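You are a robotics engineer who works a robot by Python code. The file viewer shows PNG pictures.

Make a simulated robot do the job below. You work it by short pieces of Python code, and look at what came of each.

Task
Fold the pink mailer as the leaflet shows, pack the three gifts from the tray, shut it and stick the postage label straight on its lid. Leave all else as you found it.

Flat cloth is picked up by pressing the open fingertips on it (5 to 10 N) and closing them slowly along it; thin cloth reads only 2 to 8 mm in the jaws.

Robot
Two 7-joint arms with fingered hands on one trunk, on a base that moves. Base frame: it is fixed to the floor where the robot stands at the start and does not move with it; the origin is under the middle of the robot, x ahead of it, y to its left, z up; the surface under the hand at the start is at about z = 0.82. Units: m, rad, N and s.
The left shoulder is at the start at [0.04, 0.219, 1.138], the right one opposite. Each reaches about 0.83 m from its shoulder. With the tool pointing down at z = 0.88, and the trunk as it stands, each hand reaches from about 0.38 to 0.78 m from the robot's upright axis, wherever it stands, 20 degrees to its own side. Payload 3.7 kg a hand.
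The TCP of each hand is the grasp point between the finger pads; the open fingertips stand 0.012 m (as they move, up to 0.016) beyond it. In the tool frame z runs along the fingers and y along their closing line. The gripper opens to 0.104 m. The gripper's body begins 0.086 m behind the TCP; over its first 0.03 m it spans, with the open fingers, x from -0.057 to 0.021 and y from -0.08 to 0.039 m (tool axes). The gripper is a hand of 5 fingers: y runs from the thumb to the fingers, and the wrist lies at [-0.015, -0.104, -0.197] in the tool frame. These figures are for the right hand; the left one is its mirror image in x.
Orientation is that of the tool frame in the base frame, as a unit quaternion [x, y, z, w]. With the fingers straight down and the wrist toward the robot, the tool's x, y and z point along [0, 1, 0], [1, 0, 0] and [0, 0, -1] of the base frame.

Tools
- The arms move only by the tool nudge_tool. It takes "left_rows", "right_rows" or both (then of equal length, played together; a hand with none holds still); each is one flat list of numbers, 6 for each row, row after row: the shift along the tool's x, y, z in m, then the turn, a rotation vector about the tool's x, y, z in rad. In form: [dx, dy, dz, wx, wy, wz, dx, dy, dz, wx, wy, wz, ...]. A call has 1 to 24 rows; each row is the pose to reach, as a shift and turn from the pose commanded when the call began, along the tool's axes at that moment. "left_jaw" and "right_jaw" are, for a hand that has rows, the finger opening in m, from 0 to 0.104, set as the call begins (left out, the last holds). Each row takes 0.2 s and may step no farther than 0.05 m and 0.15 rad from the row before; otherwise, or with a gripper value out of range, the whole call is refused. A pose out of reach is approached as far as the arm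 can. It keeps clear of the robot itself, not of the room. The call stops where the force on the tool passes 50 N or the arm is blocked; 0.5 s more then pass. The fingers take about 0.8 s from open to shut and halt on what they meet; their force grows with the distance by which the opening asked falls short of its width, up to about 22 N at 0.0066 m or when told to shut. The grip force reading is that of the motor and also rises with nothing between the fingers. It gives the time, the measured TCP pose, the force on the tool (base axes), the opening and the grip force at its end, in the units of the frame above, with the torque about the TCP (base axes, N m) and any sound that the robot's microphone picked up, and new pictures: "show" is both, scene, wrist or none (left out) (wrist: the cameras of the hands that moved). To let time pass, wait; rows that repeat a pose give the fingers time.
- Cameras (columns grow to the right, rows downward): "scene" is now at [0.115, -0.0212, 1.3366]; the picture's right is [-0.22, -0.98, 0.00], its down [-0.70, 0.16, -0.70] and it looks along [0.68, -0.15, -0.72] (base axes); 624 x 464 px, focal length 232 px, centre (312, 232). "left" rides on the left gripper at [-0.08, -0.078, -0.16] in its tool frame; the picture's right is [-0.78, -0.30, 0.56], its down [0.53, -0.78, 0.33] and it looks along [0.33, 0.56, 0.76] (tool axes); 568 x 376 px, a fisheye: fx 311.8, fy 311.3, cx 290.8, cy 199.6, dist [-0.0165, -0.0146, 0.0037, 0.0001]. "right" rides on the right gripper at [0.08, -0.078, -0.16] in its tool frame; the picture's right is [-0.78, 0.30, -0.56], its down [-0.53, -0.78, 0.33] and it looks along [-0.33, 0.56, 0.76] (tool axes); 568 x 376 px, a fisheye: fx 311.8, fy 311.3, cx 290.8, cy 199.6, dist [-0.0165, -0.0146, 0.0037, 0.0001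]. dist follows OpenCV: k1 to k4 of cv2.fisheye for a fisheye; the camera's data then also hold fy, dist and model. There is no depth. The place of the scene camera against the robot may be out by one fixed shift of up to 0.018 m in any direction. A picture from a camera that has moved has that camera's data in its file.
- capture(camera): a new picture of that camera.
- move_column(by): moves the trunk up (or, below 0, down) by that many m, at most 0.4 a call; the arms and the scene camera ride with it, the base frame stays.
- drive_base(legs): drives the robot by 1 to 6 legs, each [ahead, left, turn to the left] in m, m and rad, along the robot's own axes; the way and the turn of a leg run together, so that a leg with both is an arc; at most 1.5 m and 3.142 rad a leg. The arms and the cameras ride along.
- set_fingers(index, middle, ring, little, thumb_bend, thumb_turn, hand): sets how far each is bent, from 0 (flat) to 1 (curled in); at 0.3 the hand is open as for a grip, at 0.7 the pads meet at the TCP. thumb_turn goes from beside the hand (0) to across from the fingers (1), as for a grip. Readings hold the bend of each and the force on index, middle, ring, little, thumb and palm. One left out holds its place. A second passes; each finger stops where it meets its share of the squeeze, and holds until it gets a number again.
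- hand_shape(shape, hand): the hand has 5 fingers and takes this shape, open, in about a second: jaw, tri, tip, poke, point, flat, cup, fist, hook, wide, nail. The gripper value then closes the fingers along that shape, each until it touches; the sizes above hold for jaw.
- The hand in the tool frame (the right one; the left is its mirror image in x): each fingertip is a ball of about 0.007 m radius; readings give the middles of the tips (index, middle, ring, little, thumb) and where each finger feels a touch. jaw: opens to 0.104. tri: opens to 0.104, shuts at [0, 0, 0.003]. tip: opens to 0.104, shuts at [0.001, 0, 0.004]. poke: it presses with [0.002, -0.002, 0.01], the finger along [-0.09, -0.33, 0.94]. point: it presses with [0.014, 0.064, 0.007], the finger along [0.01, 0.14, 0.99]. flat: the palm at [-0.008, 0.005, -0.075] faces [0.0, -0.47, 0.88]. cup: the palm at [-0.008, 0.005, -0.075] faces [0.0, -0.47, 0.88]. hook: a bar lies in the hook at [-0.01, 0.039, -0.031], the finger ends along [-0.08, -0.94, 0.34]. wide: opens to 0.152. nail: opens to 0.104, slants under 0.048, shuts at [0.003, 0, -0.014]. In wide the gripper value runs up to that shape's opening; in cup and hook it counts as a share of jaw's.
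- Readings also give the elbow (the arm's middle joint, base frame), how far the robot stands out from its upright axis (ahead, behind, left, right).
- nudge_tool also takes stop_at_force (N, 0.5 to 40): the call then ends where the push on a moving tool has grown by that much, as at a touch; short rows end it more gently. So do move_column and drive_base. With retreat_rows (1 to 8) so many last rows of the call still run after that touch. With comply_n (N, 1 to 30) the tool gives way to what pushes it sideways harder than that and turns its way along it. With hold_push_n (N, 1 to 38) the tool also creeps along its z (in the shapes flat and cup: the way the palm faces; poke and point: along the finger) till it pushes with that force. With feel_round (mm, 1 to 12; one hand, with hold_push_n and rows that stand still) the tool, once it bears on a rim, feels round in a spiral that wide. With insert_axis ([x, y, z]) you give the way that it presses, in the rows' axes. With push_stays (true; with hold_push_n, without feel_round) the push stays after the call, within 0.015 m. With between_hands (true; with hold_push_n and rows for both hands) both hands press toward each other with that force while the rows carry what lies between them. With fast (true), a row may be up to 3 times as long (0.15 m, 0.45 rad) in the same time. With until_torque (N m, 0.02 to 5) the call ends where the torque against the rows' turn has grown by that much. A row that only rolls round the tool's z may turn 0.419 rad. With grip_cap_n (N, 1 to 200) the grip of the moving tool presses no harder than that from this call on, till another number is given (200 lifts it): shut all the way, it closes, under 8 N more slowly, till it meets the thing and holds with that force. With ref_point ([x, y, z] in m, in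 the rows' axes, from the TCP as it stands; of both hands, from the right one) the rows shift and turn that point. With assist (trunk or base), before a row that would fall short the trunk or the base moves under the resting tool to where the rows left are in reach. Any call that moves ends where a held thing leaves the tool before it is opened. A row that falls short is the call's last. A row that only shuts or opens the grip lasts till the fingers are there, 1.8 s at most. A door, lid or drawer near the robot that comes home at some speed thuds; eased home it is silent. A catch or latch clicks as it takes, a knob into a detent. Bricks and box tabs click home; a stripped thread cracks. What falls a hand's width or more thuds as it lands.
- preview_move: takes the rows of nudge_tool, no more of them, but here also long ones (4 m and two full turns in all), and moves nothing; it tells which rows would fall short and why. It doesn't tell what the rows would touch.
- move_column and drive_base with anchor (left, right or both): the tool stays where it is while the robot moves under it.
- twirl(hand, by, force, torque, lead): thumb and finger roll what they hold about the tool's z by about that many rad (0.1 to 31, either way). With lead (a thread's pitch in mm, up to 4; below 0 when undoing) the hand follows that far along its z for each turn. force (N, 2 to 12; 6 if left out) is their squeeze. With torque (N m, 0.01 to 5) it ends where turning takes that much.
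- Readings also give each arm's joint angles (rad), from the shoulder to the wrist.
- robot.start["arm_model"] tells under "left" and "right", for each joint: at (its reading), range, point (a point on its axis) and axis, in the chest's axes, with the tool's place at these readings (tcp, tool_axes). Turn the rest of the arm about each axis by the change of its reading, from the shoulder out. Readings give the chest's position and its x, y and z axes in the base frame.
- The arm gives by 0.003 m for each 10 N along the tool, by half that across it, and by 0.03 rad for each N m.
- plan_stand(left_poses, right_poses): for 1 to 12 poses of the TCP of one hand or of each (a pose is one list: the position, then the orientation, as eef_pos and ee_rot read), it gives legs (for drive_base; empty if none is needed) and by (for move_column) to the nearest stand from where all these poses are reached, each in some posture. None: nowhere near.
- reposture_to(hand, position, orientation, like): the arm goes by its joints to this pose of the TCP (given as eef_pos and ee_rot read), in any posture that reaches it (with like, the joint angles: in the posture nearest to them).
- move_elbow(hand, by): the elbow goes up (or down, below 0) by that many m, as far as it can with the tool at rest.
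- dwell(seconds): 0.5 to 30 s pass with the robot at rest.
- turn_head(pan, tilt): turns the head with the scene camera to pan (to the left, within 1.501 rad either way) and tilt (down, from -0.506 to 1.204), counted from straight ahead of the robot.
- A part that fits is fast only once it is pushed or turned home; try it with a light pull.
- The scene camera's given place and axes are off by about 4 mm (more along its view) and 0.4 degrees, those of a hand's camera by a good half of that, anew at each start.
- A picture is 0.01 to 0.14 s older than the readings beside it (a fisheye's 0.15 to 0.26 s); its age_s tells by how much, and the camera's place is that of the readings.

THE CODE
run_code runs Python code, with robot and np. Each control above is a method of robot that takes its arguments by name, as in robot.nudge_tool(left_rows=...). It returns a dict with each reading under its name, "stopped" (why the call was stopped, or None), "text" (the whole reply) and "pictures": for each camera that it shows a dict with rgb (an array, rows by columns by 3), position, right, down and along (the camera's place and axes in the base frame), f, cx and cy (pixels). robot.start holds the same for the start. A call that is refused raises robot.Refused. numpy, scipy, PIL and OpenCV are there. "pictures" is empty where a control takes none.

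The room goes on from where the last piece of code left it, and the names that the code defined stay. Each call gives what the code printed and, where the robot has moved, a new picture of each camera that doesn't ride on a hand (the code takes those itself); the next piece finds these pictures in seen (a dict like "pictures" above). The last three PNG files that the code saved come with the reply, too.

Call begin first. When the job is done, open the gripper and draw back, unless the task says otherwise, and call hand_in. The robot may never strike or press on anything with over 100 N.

Request:
begin()

```text
The code runs in /workdir/runs/start0.
t: 0.0
left_eef_pos: [0.5664, 0.1668, 1.0816]
left_ee_rot: [0.707, 0.708, -0.001, 0.0]
left_contact_force: [0.0, 0.8, 0.0]
left_torque: [-0.01, 0.03, 0.0]
left_opening: 0.1036
left_grasp_force: 0.1
left_shape: jaw
left_bend: [0.3, 0.3, 0.3, 0.3, 0.3, 0.97]
left_finger forces: [0.0, 0.1, 0.0, 0.1, 0.1, 0.0]
left_fingertips: [[-0.0066, 0.0579, 0.0041], [0.0109, 0.0588, 0.0044], [0.0286, 0.0606, -0.0011], [0.0431, 0.0578, -0.0193], [0.0003, -0.0588, 0.002]]
left_joint angles: [1.785, 0.691, -1.408, 1.646, 1.232, -1.478, 0.944]
left_elbow: [0.2904, 0.4059, 1.1967]
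right_eef_pos: [0.4588, -0.2525, 1.0495]
right_ee_rot: [0.707, 0.707, 0.0, 0.0]
right_contact_force: [-0.3, -0.1, -0.5]
right_torque: [0.0, -0.02, 0.03]
right_opening: 0.1033
right_grasp_force: 0.1
right_shape: jaw
right_bend: [0.3, 0.3, 0.3, 0.3, 0.3, 0.97]
right_finger forces: [0.1, 0.1, 0.0, 0.1, 0.0, 0.0]
right_fingertips: [[0.0062, 0.0577, 0.0028], [-0.0103, 0.0593, 0.0034], [-0.0276, 0.0589, 0.0001], [-0.0433, 0.0566, -0.0192], [-0.0001, -0.0588, 0.0023]]
right_joint angles: [1.222, 0.977, -0.719, 2.119, -2.023, 1.775, -2.274]
right_elbow: [0.222, -0.4737, 1.0894]
trunk travel left (down, up): [-0.375, 0.096]
robot x, y, heading: [-0.0001, -0.0009, 0.002]
stands out: [0.642, 0.359, 0.476, 0.553]
chest position: [0.0027, -0.0008, 1.1367]
chest axes: [[1.0, 0.0, -0.0022], [0.0, 1.0, 0.0004], [0.0022, -0.0004, 1.0]]
head pan, tilt: [-0.22, 0.796]
at 0 s; pictures: scene
```

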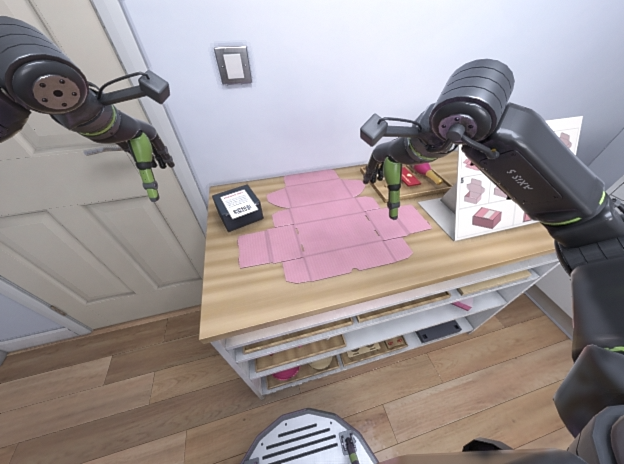

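```python
import numpy as np, cv2, os
from PIL import Image
print(robot.start.keys())
print(robot.start['arm_model'])
r = robot.capture(camera='right')
print(r.keys())
print({k:v for k,v in r['pictures']['right'].items() if k!='rgb'})
Image.fromarray(r['pictures']['right']['rgb']).save('r.png')
r = robot.capture(camera='left')
Image.fromarray(r['pictures']['left']['rgb']).save('l.png')
s=robot.start['pictures']['scene']
print({k:v for k,v in s.items() if k!='rgb'})
Image.fromarray(s['rgb']).resize((1872,1392),Image.LANCZOS).save('s.png')
```

```text
dict_keys(['stopped', 'text', 't', 'left_eef_pos', 'left_ee_rot', 'left_contact_force', 'left_torque', 'left_opening', 'left_grasp_force', 'left_shape', 'left_bend', 'left_finger forces', 'left_fingertips', 'left_joint angles', 'left_elbow', 'right_eef_pos', 'right_ee_rot', 'right_contact_force', 'right_torque', 'right_opening', 'right_grasp_force', 'right_shape', 'right_bend', 'right_finger forces', 'right_fingertips', 'right_joint angles', 'right_elbow', 'trunk travel left (down, up)', 'robot x, y, heading', 'stands out', 'chest position', 'chest axes', 'head pan, tilt', 'pictures', 'arm_model'])
{'left': {'at': [1.78547, 0.69185, -1.40883, 1.64619, 1.23238, -1.47829, 0.94457], 'range': [[-1.15192, 2.96706], [-0.40143, 2.56563], [-2.56563, 2.56563], [0.03491, 2.51327], [-2.86234, 2.86234], [-2.00713, 2.00713], [-3.00197, 3.00197]], 'point': [[0.0375, 0.1511, 0.0006], [0.0375, 0.2196, 0.0006], [0.1091, 0.2804, 0.0163], [0.2876, 0.4068, 0.0589], [0.3524, 0.3429, 0.0889], [0.4563, 0.1825, 0.1446], [0.4896, 0.1825, 0.1008]], 'axis': [[0.0, -1.0, 0.0004], [-0.2152, 0.0004, 0.9766], [-0.752, -0.6381, -0.1655], [0.3128, -0.1245, -0.9416], [-0.5219, 0.8057, -0.28], [-0.6447, -0.5876, -0.489], [-0.6043, 0.0, 0.7967]], 'slides': [False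, False, False, False, False, False, False], 'tcp': [0.5614, 0.1674, -0.0523], 'tool_axes': [[-0.0015, 1.0, -0.0011], [1.0, 0.0015, 0.0031], [0.0031, -0.0011, -1.0]]}, 'right': {'at': [1.22138, 0.97651, -0.71942, 2.119, -2.02214, 1.775, -2.27469], 'range': [[-1.15192, 2.96706], [-0.40143, 2.56563], [-2.56563, 2.56563], [0.03491, 2.51327], [-2.86234, 2.86234], [-2.00713, 2.00713], [-3.00197, 3.00197]], 'point': [[0.0375, -0.1501, 0.0007], [0.0375, -0.2186, 0.0008], [0.0876, -0.2975, -0.0173], [0.2199, -0.4741, -0.0491], [0.2727, -0.4144, 0.004], [0.3488, -0.2657, 0.1124], [0.3821, -0.2658, 0.0686]], 'axis': [[0.0, -1.0, 0.0004], [-0.3403, -0.0004, -0.9403], [0.5264, -0.8287, -0.1902], [-0.3618, -0.4208, 0.8319], [0.3823, 0.7469, 0.5441], [-0.6073, 0.6469, -0.4612], [0.6044, -0.0006, -0.7967]], 'slides': [False, False, False, False, False, False, False], 'tcp': [0.4539, -0.2509, -0.0845], 'tool_axes': [[0.0, 1.0, -0.0007], [1.0, 0.0, 0.0033], [0.0033, -0.0007, -1.0]]}}
dict_keys(['stopped', 'text', 'taken', 'pictures'])
{'position': array([ 0.3804, -0.1719,  1.2096]), 'right': array([ 0.2975, -0.7756,  0.5567]), 'down': array([-0.7763, -0.536 , -0.3319]), 'along': array([ 0.5558, -0.3335, -0.7615]), 'f': 311.8, 'cx': 290.8, 'cy': 199.6, 'fy': 311.3, 'dist': array([-0.0165, -0.0146,  0.0037,  0.0001]), 'model': 'fisheye', 'age_s': 0.247}
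{'position': array([ 0.115 , -0.0212,  1.3366]), 'right': array([-0.2184, -0.9759,  0.    ]), 'down': array([-0.6985,  0.1563, -0.6984]), 'along': array([ 0.6815, -0.1526, -0.7158]), 'f': 231.7, 'cx': 312.0, 'cy': 232.0, 'age_s': 0.039}
at 0 s; pictures: r.png, l.png, s.png
```

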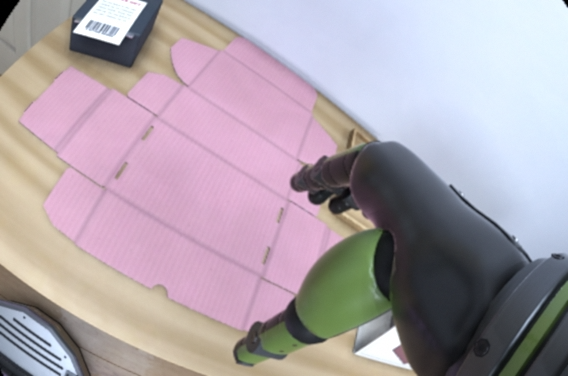

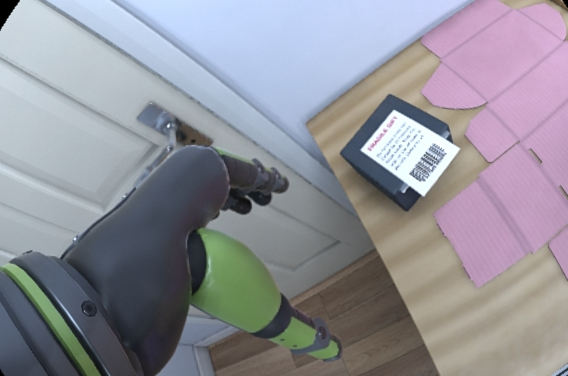

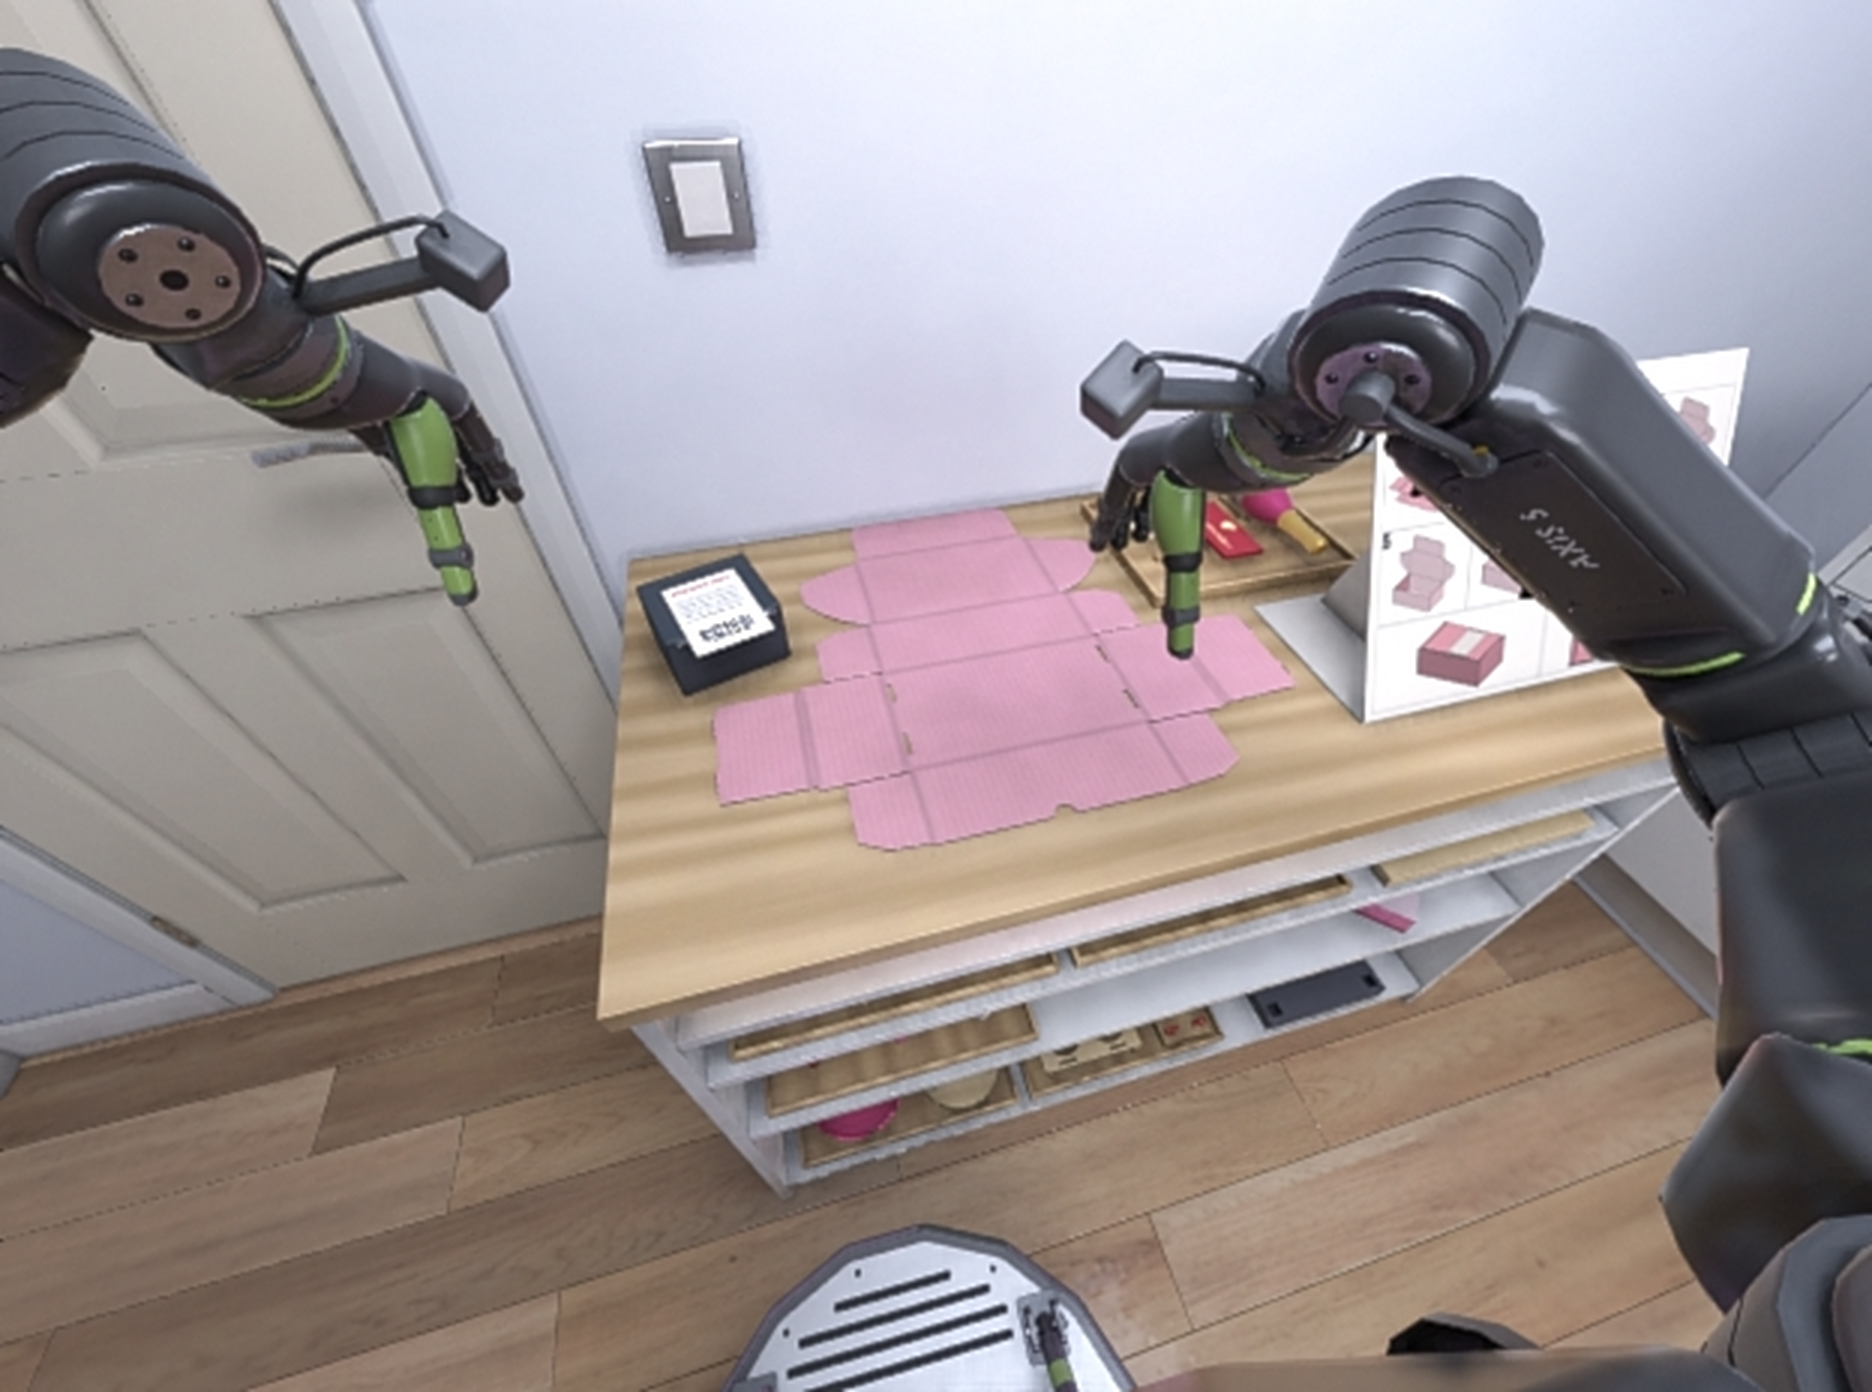

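```python
helper = r'''
import numpy as np, cv2
from PIL import Image
from scipy.spatial.transform import Rotation as Rot, Slerp
np.set_printoptions(precision=4, suppress=True, linewidth=160)
def A(*a): return np.array(a,float)
def unit(v):
    v=np.array(v,float); return v/np.linalg.norm(v)
def proj(c,P):
    P=np.asarray(P,float); d=P-c['position']
    x=d@c['right']; y=d@c['down']; z=d@c['along']
    if c.get('model')=='fisheye':
        r=np.hypot(x,y)+1e-12; th=np.arctan2(r,z); k=c['dist']
        td=th*(1+k[0]*th**2+k[1]*th**4+k[2]*th**6+k[3]*th**8)
        return np.stack([c['cx']+c['f']*td*x/r, c['cy']+c['fy']*td*y/r],-1)
    z=np.where(z>1e-3,z,1e-3)
    return np.stack([c['cx']+c['f']*x/z, c['cy']+c['f']*y/z],-1)
def ray(c,u,v):
    if c.get('model')=='fisheye':
        a=(u-c['cx'])/c['f']; b=(v-c['cy'])/c['fy']; td=np.hypot(a,b)+1e-12; th=td; k=c['dist']
        for _ in range(20):
            th=td/(1+k[0]*th**2+k[1]*th**4+k[2]*th**6+k[3]*th**8)
        d=np.sin(th)*(a/td*c['right']+b/td*c['down'])+np.cos(th)*c['along']
    else:
        d=(u-c['cx'])/c['f']*c['right']+(v-c['cy'])/c['f']*c['down']+c['along']
    return unit(d)
def hit(c,u,v,z):
    d=ray(c,u,v); return c['position']+d*(z-c['position'][2])/d[2]
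def tri(obs):
    M=np.zeros((3,3)); b=np.zeros(3); L=[]
    for c,u,v in obs:
        d=ray(c,u,v); Pm=np.eye(3)-np.outer(d,d); M+=Pm; b+=Pm@c['position']; L.append((Pm,c['position']))
    p=np.linalg.solve(M,b)
    return p,[round(float(np.linalg.norm(Pm@(p-o))),4) for Pm,o in L]
def ortho(c,z,xr,yr,res=0.0005,grid=0.05,name=None):
    xs=np.arange(xr[1],xr[0],-res); ys=np.arange(yr[1],yr[0],-res)
    X,Y=np.meshgrid(xs,ys,indexing='ij'); P=np.stack([X,Y,np.full_like(X,z)],-1)
    uv=proj(c,P).astype(np.float32)
    im=cv2.remap(c['rgb'],uv[...,0],uv[...,1],cv2.INTER_CUBIC)
    if grid:
        ov=im.copy()
        for x in np.arange(np.ceil(xr[0]/grid)*grid,xr[1],grid):
            i=int(round((xr[1]-x)/res)); cv2.line(ov,(0,i),(im.shape[1],i),(0,120,255),1); cv2.putText(im,'%.2f'%x,(2,i-2),0,0.45,(0,0,255),1);cv2.putText(ov,'%.2f'%x,(2,i-2),0,0.45,(0,0,255),1)
        for y in np.arange(np.ceil(yr[0]/grid)*grid,yr[1],grid):
            j=int(round((yr[1]-y)/res)); cv2.line(ov,(j,0),(j,im.shape[0]),(0,120,255),1); cv2.putText(im,'%.2f'%y,(j+2,12),0,0.45,(0,0,255),1);cv2.putText(ov,'%.2f'%y,(j+2,12),0,0.45,(0,0,255),1)
        im=cv2.addWeighted(im,0.65,ov,0.35,0)
    if name: Image.fromarray(im).save(name)
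    return im
def save(c,name,k=2,crop=None):
    im=c['rgb'] if isinstance(c,dict) else c
    if crop: im=im[crop[1]:crop[3],crop[0]:crop[2]]
    Image.fromarray(cv2.resize(im,None,fx=k,fy=k,interpolation=cv2.INTER_CUBIC)).save(name)
'''
open('helper.py','w').write(helper); exec(helper)
def cap(cam): return robot.capture(camera=cam)['pictures'][cam]
S0=robot.start['pictures']['scene']; R0=cap('right'); L0=cap('left')
ortho(S0,0.82,(0.25,0.85),(-0.8,0.25),res=0.0007,name='o1.png')
ortho(R0,0.82,(0.3,0.85),(-0.4,0.2),res=0.0006,name='o2.png')
ortho(L0,0.82,(0.3,0.85),(-0.4,0.2),res=0.0006,name='o3.png')
```

```text
at 0 s; pictures: o1.png, o2.png, o3.png
```

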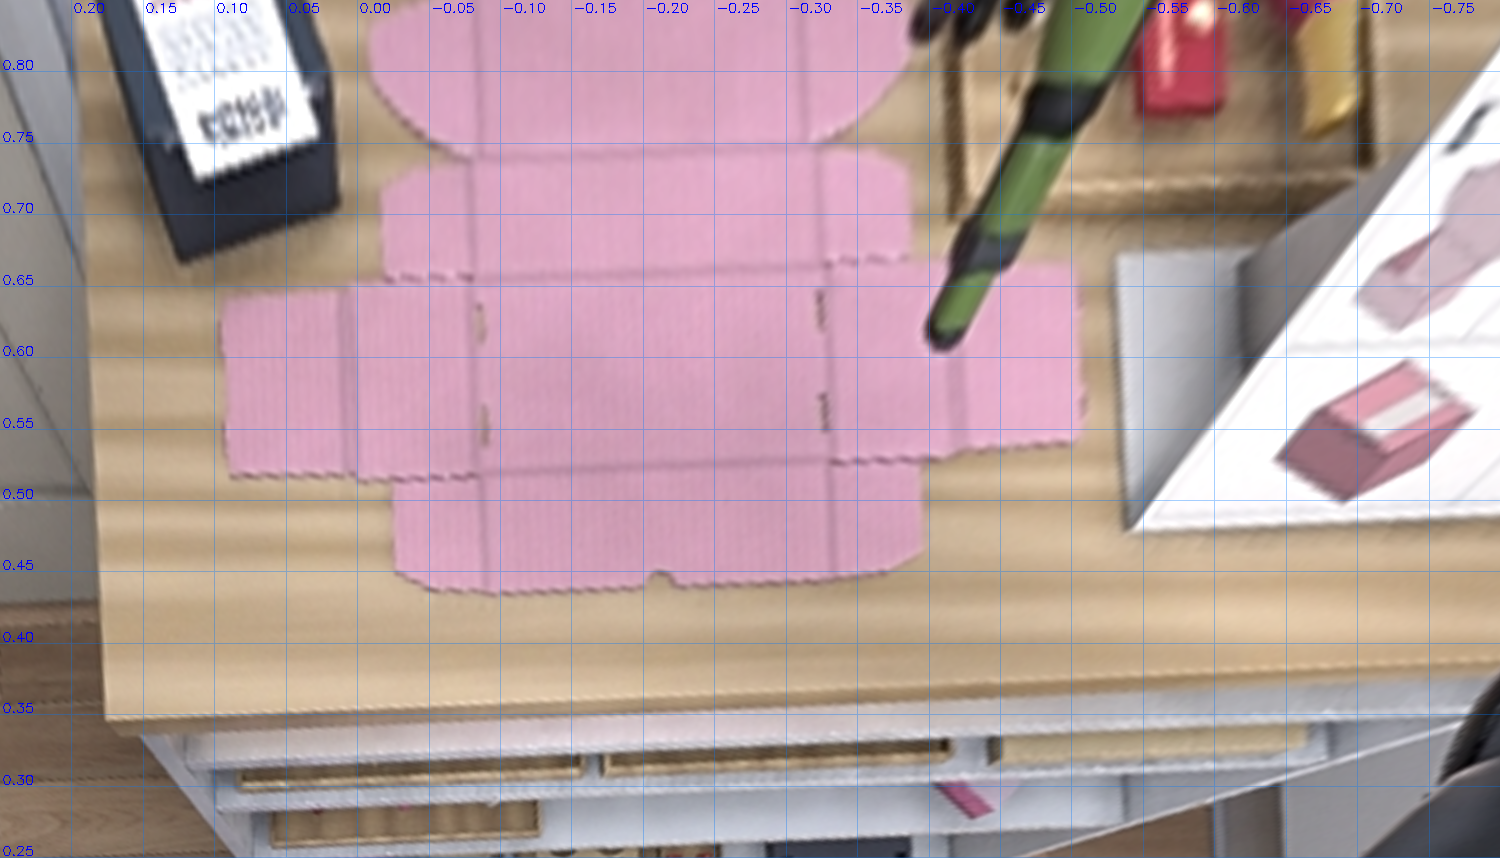

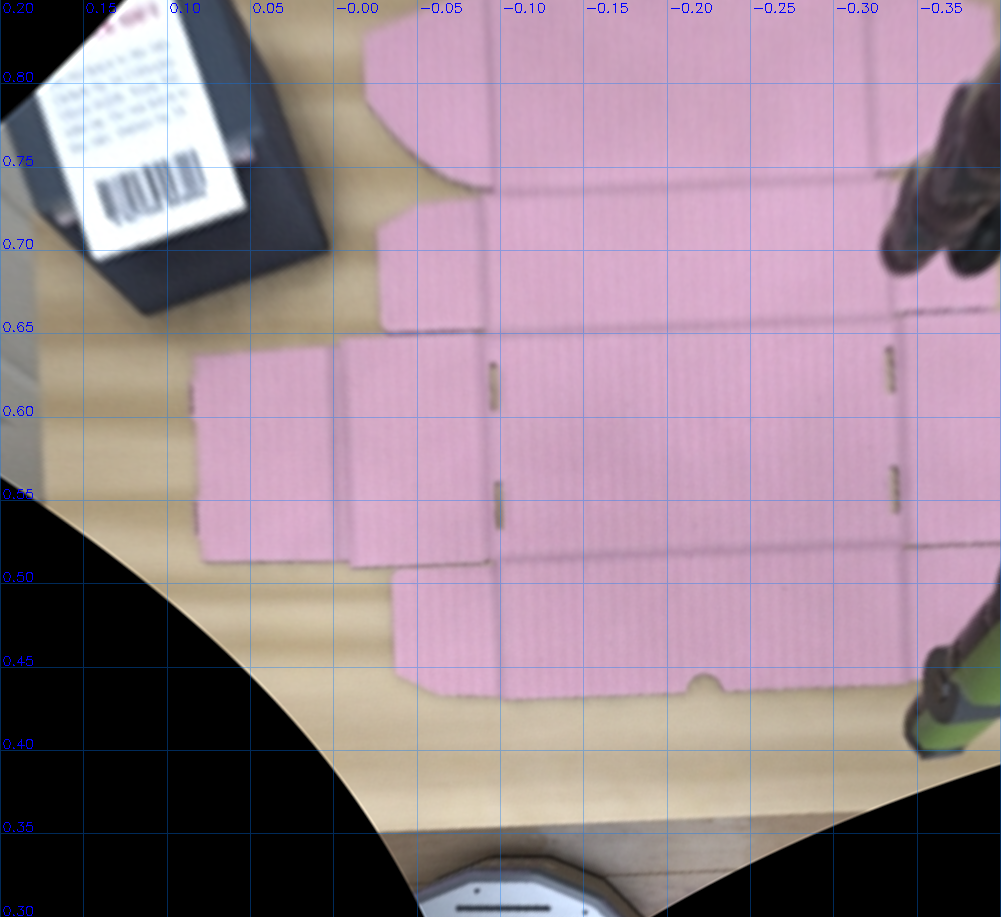

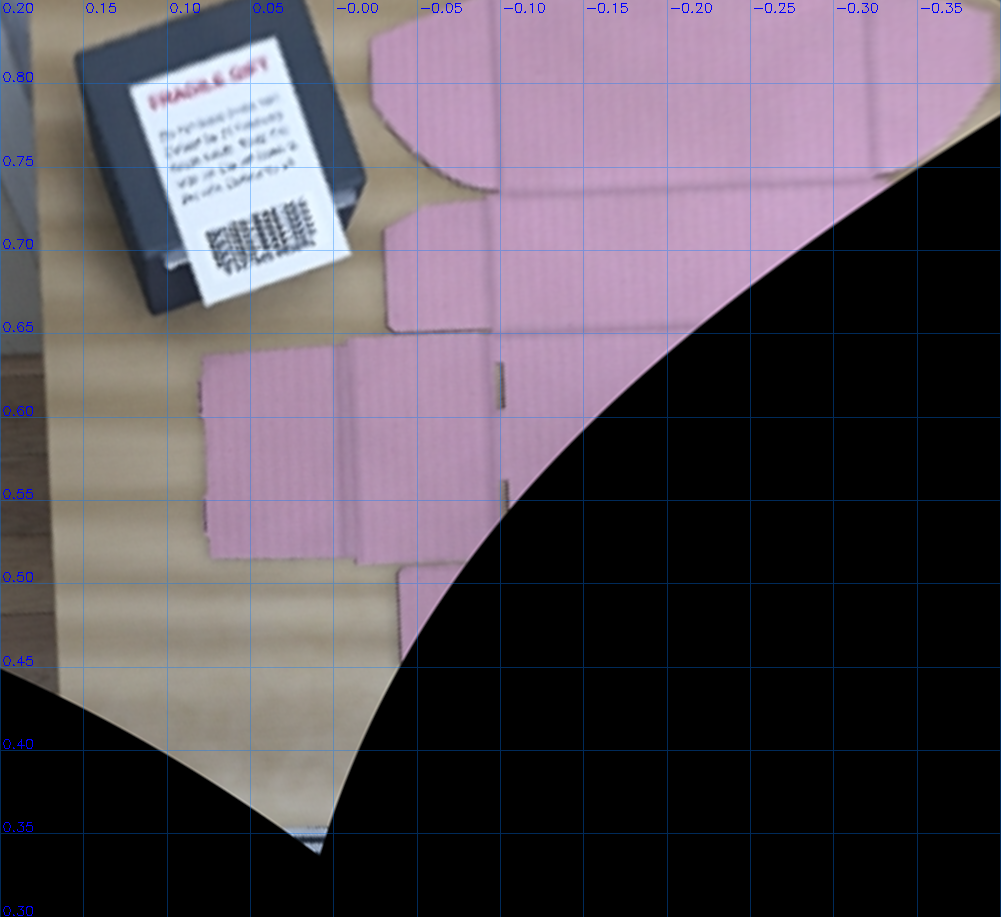

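```python
helper2 = r'''
ST={}
def upd(r):
    for k,v in r.items():
        if k not in('pictures',): ST[k]=v
    return r
def meas(h): return np.array(ST[h+'_eef_pos'],float), Rot.from_quat(ST[h+'_ee_rot']).as_matrix()
CMD={}
def sync(h=None):
    for k in ([h] if h else ['left','right']): CMD[k]=meas(k)
RD=np.array([[0,1,0],[1,0,0],[0,0,-1.]]).T
def rv(v): return Rot.from_rotvec(np.array(v,float)).as_matrix()
def Rx(d): return rv([np.radians(d),0,0])
def Ry(d): return rv([0,np.radians(d),0])
def Rz(d): return rv([0,0,np.radians(d)])
def ang(Ra,Rb): return np.linalg.norm(Rot.from_matrix(Ra.T@Rb).as_rotvec())
def torows(h,poses):
    p0,R0_=CMD[h]; out=[]
    for p,R in poses:
        out+=list(R0_.T@(np.array(p)-p0))+list(Rot.from_matrix(R0_.T@R).as_rotvec())
    return [float(x) for x in out]
def interp(a,b,n):
    w=Rot.from_matrix(a[1].T@b[1]).as_rotvec()
    return [(a[0]+(b[0]-a[0])*t, a[1]@rv(w*t)) for t in np.arange(1,n+1)/n]
def nsteps(a,b,ds,da): return max(1,int(np.ceil(max(np.linalg.norm(b[0]-a[0])/ds, ang(a[1],b[1])/da))))
def brief(h):
    p,R=meas(h); pc,Rc=CMD[h]
    return '%s p=%s err=%s angerr=%.3f F=%s T=%s open=%.4f ff=%s'%(h[0].upper(),p,np.round((p-pc)*1000,1),ang(R,Rc),ST[h+'_contact_force'],ST[h+'_torque'],ST[h+'_opening'],ST[h+'_finger forces'])
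def extra(r):
    out=[]
    for l in r['text'].split('\n'):
        k=l.split(':')[0]
        if k in robot.start and k!='stopped': continue
        if l.strip(): out.append(l)
    return out
def play(L=None,R=None,quiet=False,**kw):
    n=len(L) if L is not None else len(R)
    if L is not None and R is not None: assert len(L)==len(R)
    k=int(np.ceil(n/24)); ch=int(np.ceil(n/k))
    for i in range(0,n,ch):
        a=dict(kw)
        if L is not None: a['left_rows']=torows('left',L[i:i+ch])
        if R is not None: a['right_rows']=torows('right',R[i:i+ch])
        r=upd(robot.nudge_tool(**a))
        for h,Q in(('left',L),('right',R)):
            if Q is None: continue
            CMD[h]=(np.array(Q[i:i+ch][-1][0],float),Q[i:i+ch][-1][1])
        ex=extra(r)
        if not quiet or r['stopped'] or ex:
            for h,Q in(('left',L),('right',R)):
                if Q is not None: print(brief(h))
            if ex: print('  >>',ex)
        bad=False
        for h,Q in(('left',L),('right',R)):
            if Q is None: continue
            p,Rm=meas(h)
            if r['stopped'] or 'hold_push_n' in kw or 'comply_n' in kw: sync(h)
            elif np.linalg.norm(p-CMD[h][0])>0.008 or ang(Rm,CMD[h][1])>0.08:
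                print('  !! %s far from aim'%h); sync(h); bad=True
        if r['stopped'] or bad:
            r['bad']=True
            return r
    r['bad']=False
    return r
def path(h,wps,ds=0.03,da=0.12):
    a=CMD[h]; out=[]
    for w in wps:
        if isinstance(w,tuple) and len(w)==2: b=(np.array(w[0],float),w[1])
        else: b=(np.array(w,float),a[1])
        out+=interp(a,b,nsteps(a,b,ds,da)); a=b
    return out
def go(h,*wps,ds=0.03,da=0.12,jaw=None,hold=0,**kw):
    P=path(h,wps,ds,da); P+= [P[-1]]*hold
    if jaw is not None: kw[h+'_jaw']=jaw
    return play(L=P if h=='left' else None,R=P if h=='right' else None,**kw)
def go2(l,r,ds=0.03,da=0.12,**kw):
    l=(np.array(l[0],float),l[1]); r=(np.array(r[0],float),r[1])
    n=max(nsteps(CMD['left'],l,ds,da),nsteps(CMD['right'],r,ds,da))
    return play(L=interp(CMD['left'],l,n),R=interp(CMD['right'],r,n),**kw)
def prev(h,*wps):
    a=CMD[h]; P=[]
    for w in wps:
        b=(np.array(w[0],float),w[1]) if isinstance(w,tuple) and len(w)==2 else (np.array(w,float),a[1])
        P.append(b); a=b
    r=robot.preview_move(**{h+'_rows':torows(h,P)}); print(r['text']); return r
def cap(cam): return robot.capture(camera=cam)['pictures'][cam]
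'''
open('helper2.py','w').write(helper2); exec(helper2)
upd(robot.start); sync()
prev('right',(A(0.42,-0.05,1.05),RD))
r=go('right',(A(0.42,-0.08,1.05),RD))
print(r['text'])
r=upd(robot.turn_head(pan=-0.9,tilt=0.5))
S1=r['pictures']['scene']; save(S1,'s.png',3)
```

```text
every row is in reach
right fingertips at the last pose, as now bent (base frame): [[0.477, -0.043, 1.049], [0.478, -0.06, 1.048], [0.478, -0.077, 1.052], [0.476, -0.092, 1.071], [0.36, -0.049, 1.05]]
R p=[ 0.4181 -0.0788  1.053 ] err=[-1.9  1.2  3. ] angerr=0.000 F=[-0.5, 0.1, -0.9] T=[-0.02, 0.04, 0.0] open=0.1038 ff=[0.0, 0.1, 0.0, 0.0, 0.1, 0.0]
  >> ["right joints allow a turn about the tool's z of: [5.236, -1.047]"]
t: 2.3
left_eef_pos: [0.5669, 0.1676, 1.0828]
left_ee_rot: [0.707, 0.708, -0.001, 0.0]
left_contact_force: [0.6, -0.3, -0.1]
left_torque: [0.0, -0.02, 0.0]
left_opening: 0.1036
left_grasp_force: 0.1
left_shape: jaw
left_bend: [0.3, 0.3, 0.3, 0.3, 0.3, 0.97]
left_finger forces: [0.0, 0.0, 0.0, 0.0, 0.0, 0.0]
left_fingertips: [[-0.0066, 0.0579, 0.0041], [0.0109, 0.0588, 0.0044], [0.0286, 0.0606, -0.0011], [0.0431, 0.0578, -0.0193], [0.0003, -0.0588, 0.002]]
left_joint angles: [1.78, 0.691, -1.401, 1.646, 1.229, -1.482, 0.944]
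left_elbow: [0.291, 0.4046, 1.1976]
right_eef_pos: [0.4181, -0.0788, 1.053]
right_ee_rot: [0.707, 0.707, 0.0, 0.0]
right_contact_force: [-0.5, 0.1, -0.9]
right_torque: [-0.02, 0.04, 0.0]
right_opening: 0.1038
right_grasp_force: 0.1
right_shape: jaw
right_bend: [0.3, 0.3, 0.3, 0.3, 0.3, 0.97]
right_finger forces: [0.0, 0.1, 0.0, 0.0, 0.1, 0.0]
right_fingertips: [[0.0062, 0.0577, 0.0028], [-0.0103, 0.0593, 0.0034], [-0.0276, 0.0589, 0.0001], [-0.0433, 0.0566, -0.0192], [-0.0001, -0.0588, 0.0023]]
right_joint angles: [1.728, 0.593, -1.314, 2.178, -1.922, 1.77, -1.646]
right_elbow: [0.3089, -0.3808, 1.183]
right joints allow a turn about the tool's z of: [5.236, -1.047]
trunk travel left (down, up): [-0.375, 0.096]
robot x, y, heading: [-0.0001, -0.0009, 0.002]
stands out: [0.643, 0.359, 0.477, 0.448]
chest position: [0.0029, 0.0011, 1.1379]
chest axes: [[1.0, 0.0, -0.0024], [0.0, 1.0, -0.0004], [0.0024, 0.0004, 1.0]]
head pan, tilt: [-0.22, 0.796]
at 4 s; pictures: scene, s.png
```

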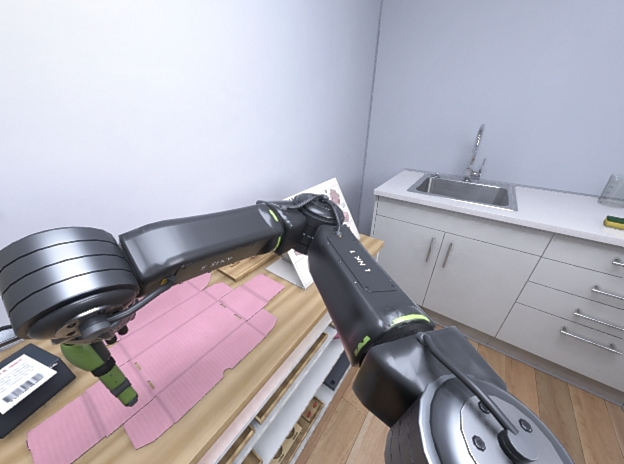

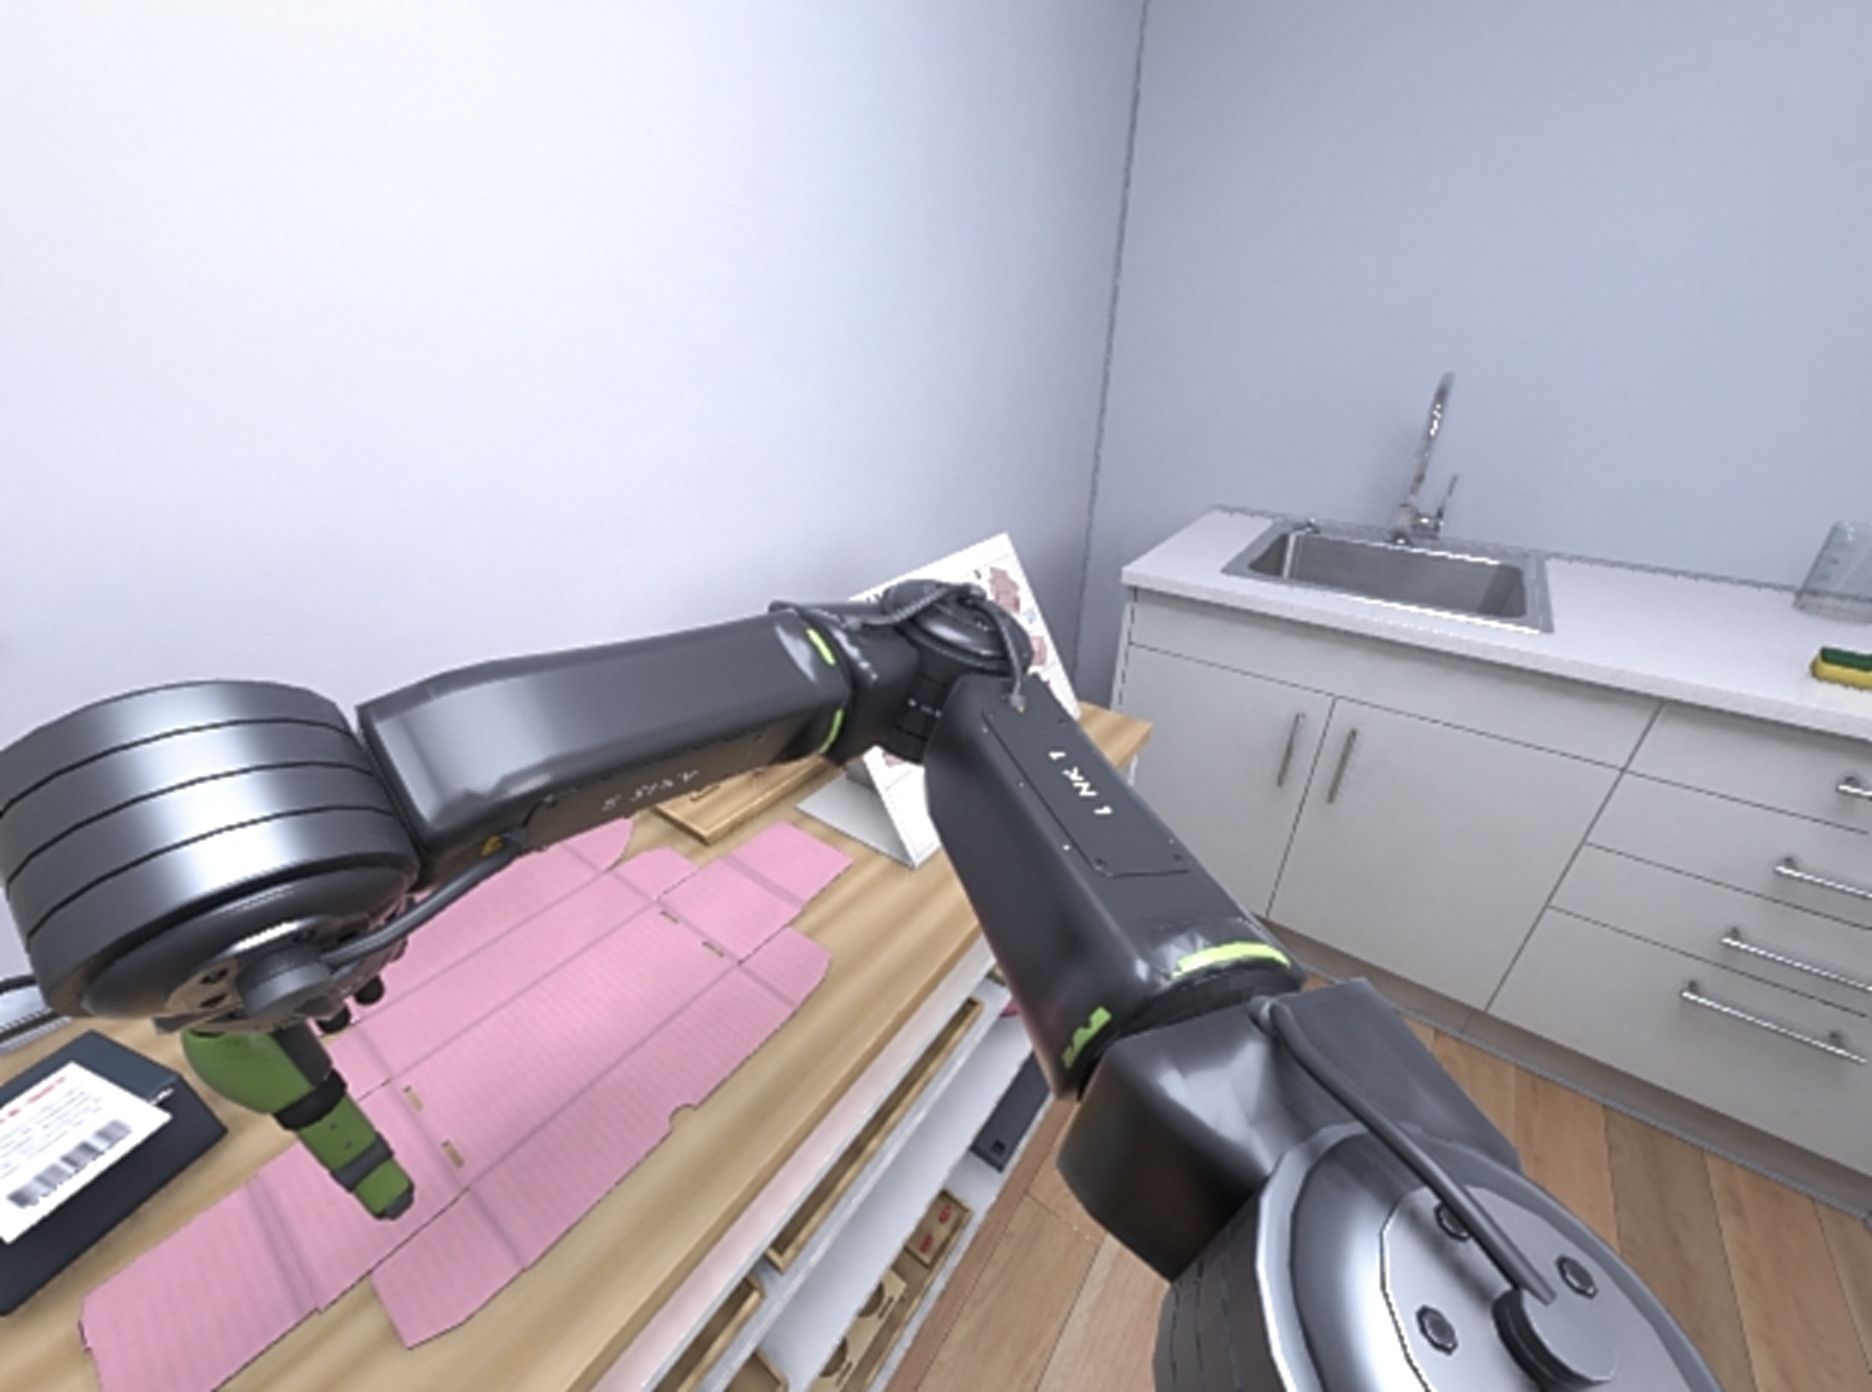

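```python
helper3 = r'''
AM=robot.start['arm_model']
def chest():
    return np.array(ST['chest position']), np.array(ST['chest axes']).T
def fk_c(h,q,full=False):
    m=AM[h]; R=np.eye(3); t=np.zeros(3); pts=[]; axs=[]
    for i in range(7):
        a=np.array(m['axis'][i]); a=a/np.linalg.norm(a); p=np.array(m['point'][i])
        pts.append(R@p+t); axs.append(R@a)
        Ri=rv(a*(q[i]-m['at'][i]))
        t=R@(p-Ri@p)+t; R=R@Ri
    p=R@np.array(m['tcp'])+t; Rt=R@np.array(m['tool_axes']).T
    return (p,Rt,np.array(pts),np.array(axs)) if full else (p,Rt)
def fk(h,q,ch=None):
    c,C=ch or chest(); p,R,pts,ax=fk_c(h,q,True)
    return c+C@p, C@R, c+pts@C.T, ax@C.T
def ik(h,p,R,q0=None,ch=None,it=80):
    q=np.array(ST[h+'_joint angles'] if q0 is None else q0,float); rg=np.array(AM[h]['range'])
    lo,hi=rg[:,0]+0.04,rg[:,1]-0.04
    for _ in range(it):
        pp,RR,pts,ax=fk(h,q,ch)
        e=np.r_[p-pp,0.3*Rot.from_matrix(R@RR.T).as_rotvec()]
        if np.linalg.norm(e)<2e-4: break
        J=np.vstack([np.cross(ax,pp-pts).T,0.3*ax.T])
        for rep in range(3):
            dq=J.T@np.linalg.solve(J@J.T+1e-4*np.eye(6),e)
            bad=((q<=lo+1e-6)&(dq<0))|((q>=hi-1e-6)&(dq>0))
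            if not bad.any(): break
            J[:,bad]=0
        dq*=min(1,0.3/np.abs(dq).max()) if np.abs(dq).max()>0 else 1
        q=np.clip(q+dq,lo,hi)
    return q,np.linalg.norm(e)
'''
open('helper3.py','w').write(helper3); exec(helper3)
for h in('left','right'):
    p,R,pts,ax=fk(h,ST[h+'_joint angles']); print(p,meas(h)[0],ang(R,meas(h)[1])); print(pts)
print(hit(S0,455.5,240,0.82))
print('top right',ray(S0,582.5,116.5),ray(S1,335,178), tri([(S0,582.5,116.5),(S1,335,178)]))
# assume the top edge is parallel to y, take left edge line
for z in (1.05,1.1,1.15): print(z,hit(S0,582.5,116.5,z),hit(S0,459,146,z))
for z in (0.15,0.2,0.25,0.3): print('base',z,hit(S0,305,408,z))
print('back edge',hit(S0,210,186,0.82),hit(S0,365,165,0.82))
```

```text
[0.5641 0.1681 1.0832] [0.5669 0.1675 1.0828] 0.0013511444052269966
[[0.0404 0.1521 1.1384]
 [0.0404 0.2206 1.1383]
 [0.1122 0.2813 1.1533]
 [0.2912 0.4076 1.1943]
 [0.356  0.3438 1.2244]
 [0.4599 0.1835 1.2805]
 [0.493  0.1835 1.2366]]
[ 0.4157 -0.0778  1.0542] [ 0.4181 -0.079   1.053 ] 0.0019621458023050173
[[ 0.0404 -0.1491  1.1386]
 [ 0.0404 -0.2176  1.1387]
 [ 0.1183 -0.2708  1.151 ]
 [ 0.3101 -0.3788  1.1866]
 [ 0.3234 -0.2873  1.2113]
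 [ 0.3112 -0.0926  1.2514]
 [ 0.3444 -0.0926  1.2075]]
[ 0.4795 -0.546   0.82  ]
top right [ 0.4794 -0.8476 -0.2275] [ 0.5205 -0.8113 -0.2661] (array([ 0.6021, -0.8822,  1.1057]), [0.0003, 0.0003])
1.05 [ 0.7189 -1.089   1.05  ] [ 0.6186 -0.5421  1.05  ]
1.1 [ 0.6136 -0.9027  1.1   ] [ 0.5307 -0.4512  1.1   ]
1.15 [ 0.5082 -0.7164  1.15  ] [ 0.4429 -0.3603  1.15  ]
base 0.15 [ 0.265  -0.0254  0.15  ]
base 0.2 [ 0.2587 -0.0252  0.2   ]
base 0.25 [ 0.2523 -0.025   0.25  ]
base 0.3 [ 0.246  -0.0249  0.3   ]
back edge [0.9352 0.199  0.82  ] [ 0.953  -0.4445  0.82  ]
at 4 s; pictures: none, as the robot has not moved
```

```python
CAMT={}
for h,c in(('right',R0),('left',L0)):
    p=np.array(robot.start[h+'_eef_pos']); R=Rot.from_quat(robot.start[h+'_ee_rot']).as_matrix()
    CAMT[h]={k:R.T@(c[k]-(p if k=='position' else 0)) for k in('position','right','down','along')}
print(CAMT)
def vcam(h,p,R):
    c={k:v for k,v in R0.items() if k!='rgb'}
    for k in('right','down','along'): c[k]=R@CAMT[h][k]
    c['position']=p+R@CAMT[h]['position']; return c
mask=np.zeros((376,568),np.uint8)
cv2.fillPoly(mask,[np.array([[285,180],[320,150],[390,135],[470,190],[568,250],[568,376],[230,376],[230,340],[300,290],[330,230],[300,205]])],1)
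cor=np.array([[0.48,-0.546,0.82],[0.48,-0.885,0.82],[0.602,-0.885,1.105],[0.602,-0.546,1.105]])
G=np.array([cor[0]+(cor[1]-cor[0])*a+(cor[3]-cor[0])*b for a in np.linspace(0,1,6) for b in np.linspace(0,1,6)])
rng=np.random.default_rng(0); res=[]
for i in range(60000):
    p=rng.uniform([0.2,-0.8,0.9],[0.40,-0.45,1.2]); R=Rz(rng.uniform(-70,30))@Ry(rng.uniform(-70,10))@Rx(rng.uniform(-30,30))@RD
    c=vcam('right',p,R); uv=proj(c,G)
    if uv.min()<5 or uv[:,0].max()>560 or uv[:,1].max()>370: continue
    if mask[uv[:,1].astype(int),uv[:,0].astype(int)].any(): continue
    res.append((cv2.contourArea(proj(c,cor).astype(np.float32)),p,R))
res.sort(key=lambda x:-x[0]); print(len(res))
ok=[]
for a,p,R in res[:40]:
    q,e=ik('right',p,R)
    if e<1e-3: ok.append((p,R)); print(round(a),p,np.round(Rot.from_matrix(R@RD.T).as_euler('ZYX',degrees=True)),q)
```

```text
{'right': {'position': array([ 0.0806, -0.0784, -0.1601]), 'right': array([-0.7756,  0.2975, -0.5567]), 'down': array([-0.536 , -0.7763,  0.3319]), 'along': array([-0.3335,  0.5558,  0.7615])}, 'left': {'position': array([-0.0802, -0.0778, -0.1584]), 'right': array([-0.7762, -0.2954,  0.557 ]), 'down': array([ 0.5337, -0.7784,  0.3307]), 'along': array([0.336 , 0.554 , 0.7617])}}
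4031
63632 [ 0.3648 -0.7044  0.9993] [-50. -34.  28.] [ 1.6433  2.0647 -1.7921  1.6731 -2.392   0.1366 -1.9389]
61154 [ 0.3593 -0.6797  1.0101] [-60. -23.  27.] [ 1.6092  2.0611 -1.6318  1.8384 -2.3259  0.5783 -1.8393]
59930 [ 0.3584 -0.6893  1.0346] [-55. -18.  19.] [ 1.6085  1.9927 -1.4758  1.7426 -2.0463  0.7864 -2.1989]
58947 [ 0.3882 -0.7011  1.0794] [-41. -26.   2.] [ 1.6571  1.8727 -1.3939  1.6829 -2.1452  0.8795 -2.4674]
57754 [ 0.3375 -0.7128  1.0154] [-51. -35.  26.] [ 1.6358  2.1397 -1.7332  1.7199 -2.284   0.1834 -2.0811]
57196 [ 0.388  -0.6693  1.0587] [-47. -40.   4.] [ 1.6859  1.9774 -1.6347  1.9702 -2.7927  0.7998 -1.8214]
57110 [ 0.3175 -0.7372  1.0088] [-52. -27.  28.] [ 1.5466  2.1143 -1.6539  1.5583 -1.3139  0.2704 -2.9365]
56597 [ 0.366  -0.6336  1.0098] [-66. -17.  25.] [ 1.5641  2.0084 -1.5485  2.002  -2.3953  0.8981 -1.6043]
56269 [ 0.3405 -0.7014  1.0307] [-48. -33.  19.] [ 1.6261  2.131  -1.6325  1.7818 -2.1915  0.3675 -2.2246]
55358 [ 0.3303 -0.7914  1.0254] [-20. -39.  13.] [ 0.415   1.8811 -1.3144  0.912  -2.2568 -0.9099 -1.7688]
55291 [ 0.3541 -0.7086  1.0547] [-51. -27.  27.] [ 1.5966  2.0625 -1.5179  1.6504 -1.7374  0.4573 -2.5135]
55047 [ 0.3908 -0.7084  1.0967] [-47. -25.  15.] [ 1.6618  1.8806 -1.3601  1.5918 -1.9561  0.8092 -2.4828]
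54783 [ 0.3731 -0.6655  1.0473] [-39. -39.   5.] [ 1.7167  2.0749 -1.6684  1.9471 -2.6436  0.5598 -2.0108]
54668 [ 0.3447 -0.6826  1.0208] [-48. -42.  20.] [ 1.8462  2.1984 -1.8403  1.8825 -2.7319  0.3137 -1.8626]
54100 [ 0.3356 -0.6832  1.0136] [-57. -54.  24.] [ 2.5049  2.4814 -2.0914  1.944  -2.8003  0.3725 -2.3342]
54005 [ 0.3758 -0.6816  1.0836] [-49. -13.   4.] [ 1.6629  1.7767 -1.2732  1.6346 -2.068   1.2394 -2.4399]
53773 [ 0.3777 -0.6632  1.066 ] [-55. -25.  11.] [ 1.6516  1.9326 -1.4431  1.8998 -2.3489  0.988  -2.0127]
53665 [ 0.3505 -0.6359  1.0068] [-70. -26.  25.] [ 1.5914  2.0599 -1.6564  2.1125 -2.7129  0.937  -1.3992]
53556 [ 0.3868 -0.6803  1.0826] [-56. -22.  20.] [ 1.6518  1.9148 -1.3883  1.7477 -2.1212  0.89   -2.1499]
53376 [ 0.3523 -0.6709  1.0511] [-52. -39.  10.] [ 1.7374  2.1021 -1.6703  2.0251 -2.7568  0.7474 -1.8149]
53289 [ 0.3172 -0.7018  1.012 ] [-48. -39.  20.] [ 1.7406  2.2292 -1.7836  1.8193 -2.4588  0.2284 -2.0726]
53269 [ 0.3746 -0.7285  1.1058] [-40. -22.  10.] [ 1.6862  1.8464 -1.2956  1.4525 -1.7948  0.9104 -2.8038]
53146 [ 0.31   -0.7706  0.9764] [-35. -42.  28.] [ 0.7821  1.8637 -1.7152  1.0635 -2.0379 -0.9206 -1.8969]
53003 [ 0.3268 -0.6859  1.0234] [-54. -39.  21.] [ 1.8301  2.2314 -1.8008  1.943  -2.7317  0.4415 -1.8226]
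52520 [ 0.3008 -0.7359  0.9685] [-37. -40.  22.] [ 1.1052  2.0516 -1.788   1.4384 -2.078  -0.5422 -2.1427]
52379 [ 0.3637 -0.6712  1.0661] [-52. -31.  16.] [ 1.6856  2.05   -1.5217  1.916  -2.3627  0.7419 -2.0363]
51925 [ 0.3126 -0.6885  0.9941] [-60. -45.  29.] [ 2.182   2.4005 -2.016   1.9183 -2.8223  0.318  -1.9582]
51915 [ 0.3416 -0.632   1.0146] [-68. -18.  29.] [ 1.6049  2.1131 -1.5799  2.0627 -2.4035  0.8395 -1.5907]
51908 [ 0.3525 -0.6665  1.0525] [-48. -40.  10.] [ 1.7611  2.1321 -1.687   2.0198 -2.7354  0.6503 -1.8762]
51834 [ 0.3655 -0.6491  1.0427] [-47. -35.   8.] [ 1.675   2.0626 -1.6218  2.037  -2.6453  0.7622 -1.8891]
51507 [ 0.3292 -0.6673  1.0292] [-58. -31.  22.] [ 1.7144  2.1845 -1.6616  2.0028 -2.5171  0.6433 -1.8404]
50871 [ 0.3679 -0.7342  1.1227] [-35. -24.   4.] [ 1.7196  1.8351 -1.2592  1.4396 -1.8121  0.9593 -2.9375]
50226 [ 0.3106 -0.7602  0.9149] [-34. -57.  27.] [ 2.3139  2.0678 -2.4995  0.9341 -2.7321 -0.8753 -1.9692]
at 4 s; pictures: none, as the robot has not moved
```

```python
def extra(r):
    out=[]
    for l in r['text'].split('\n'):
        k=l.split(':')[0]
        if (k in robot.start and k!='stopped') or 'joints allow' in l: continue
        if l.strip(): out.append(l)
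    return out
Rv=Rz(-47)@Ry(-18)@Rx(4)@RD
wp=[(A(0.38,-0.35,1.07),Rz(-15)@RD),(A(0.36,-0.67,1.08),Rv)]
prev('right',*wp)
r=go('right',*wp)
c=cap('right'); R1=c; save(c,'r.png',3)
print(ST['right_joint angles'])
```

```text
every row is in reach
right fingertips at the last pose, as now bent (base frame): [[0.401, -0.706, 1.097], [0.39, -0.718, 1.096], [0.377, -0.729, 1.098], [0.36, -0.735, 1.115], [0.321, -0.628, 1.062]]
R p=[ 0.3568 -0.6688  1.0818] err=[-3.2  1.2  1.8] angerr=0.005 F=[0.0, 0.4, -0.7] T=[0.0, 0.0, -0.04] open=0.1038 ff=[0.0, 0.1, 0.0, 0.0, 0.0, 0.0]
[1.616, 1.895, -1.244, 1.796, -2.084, 1.157, -2.388]
at 9 s; pictures: scene, r.png
```

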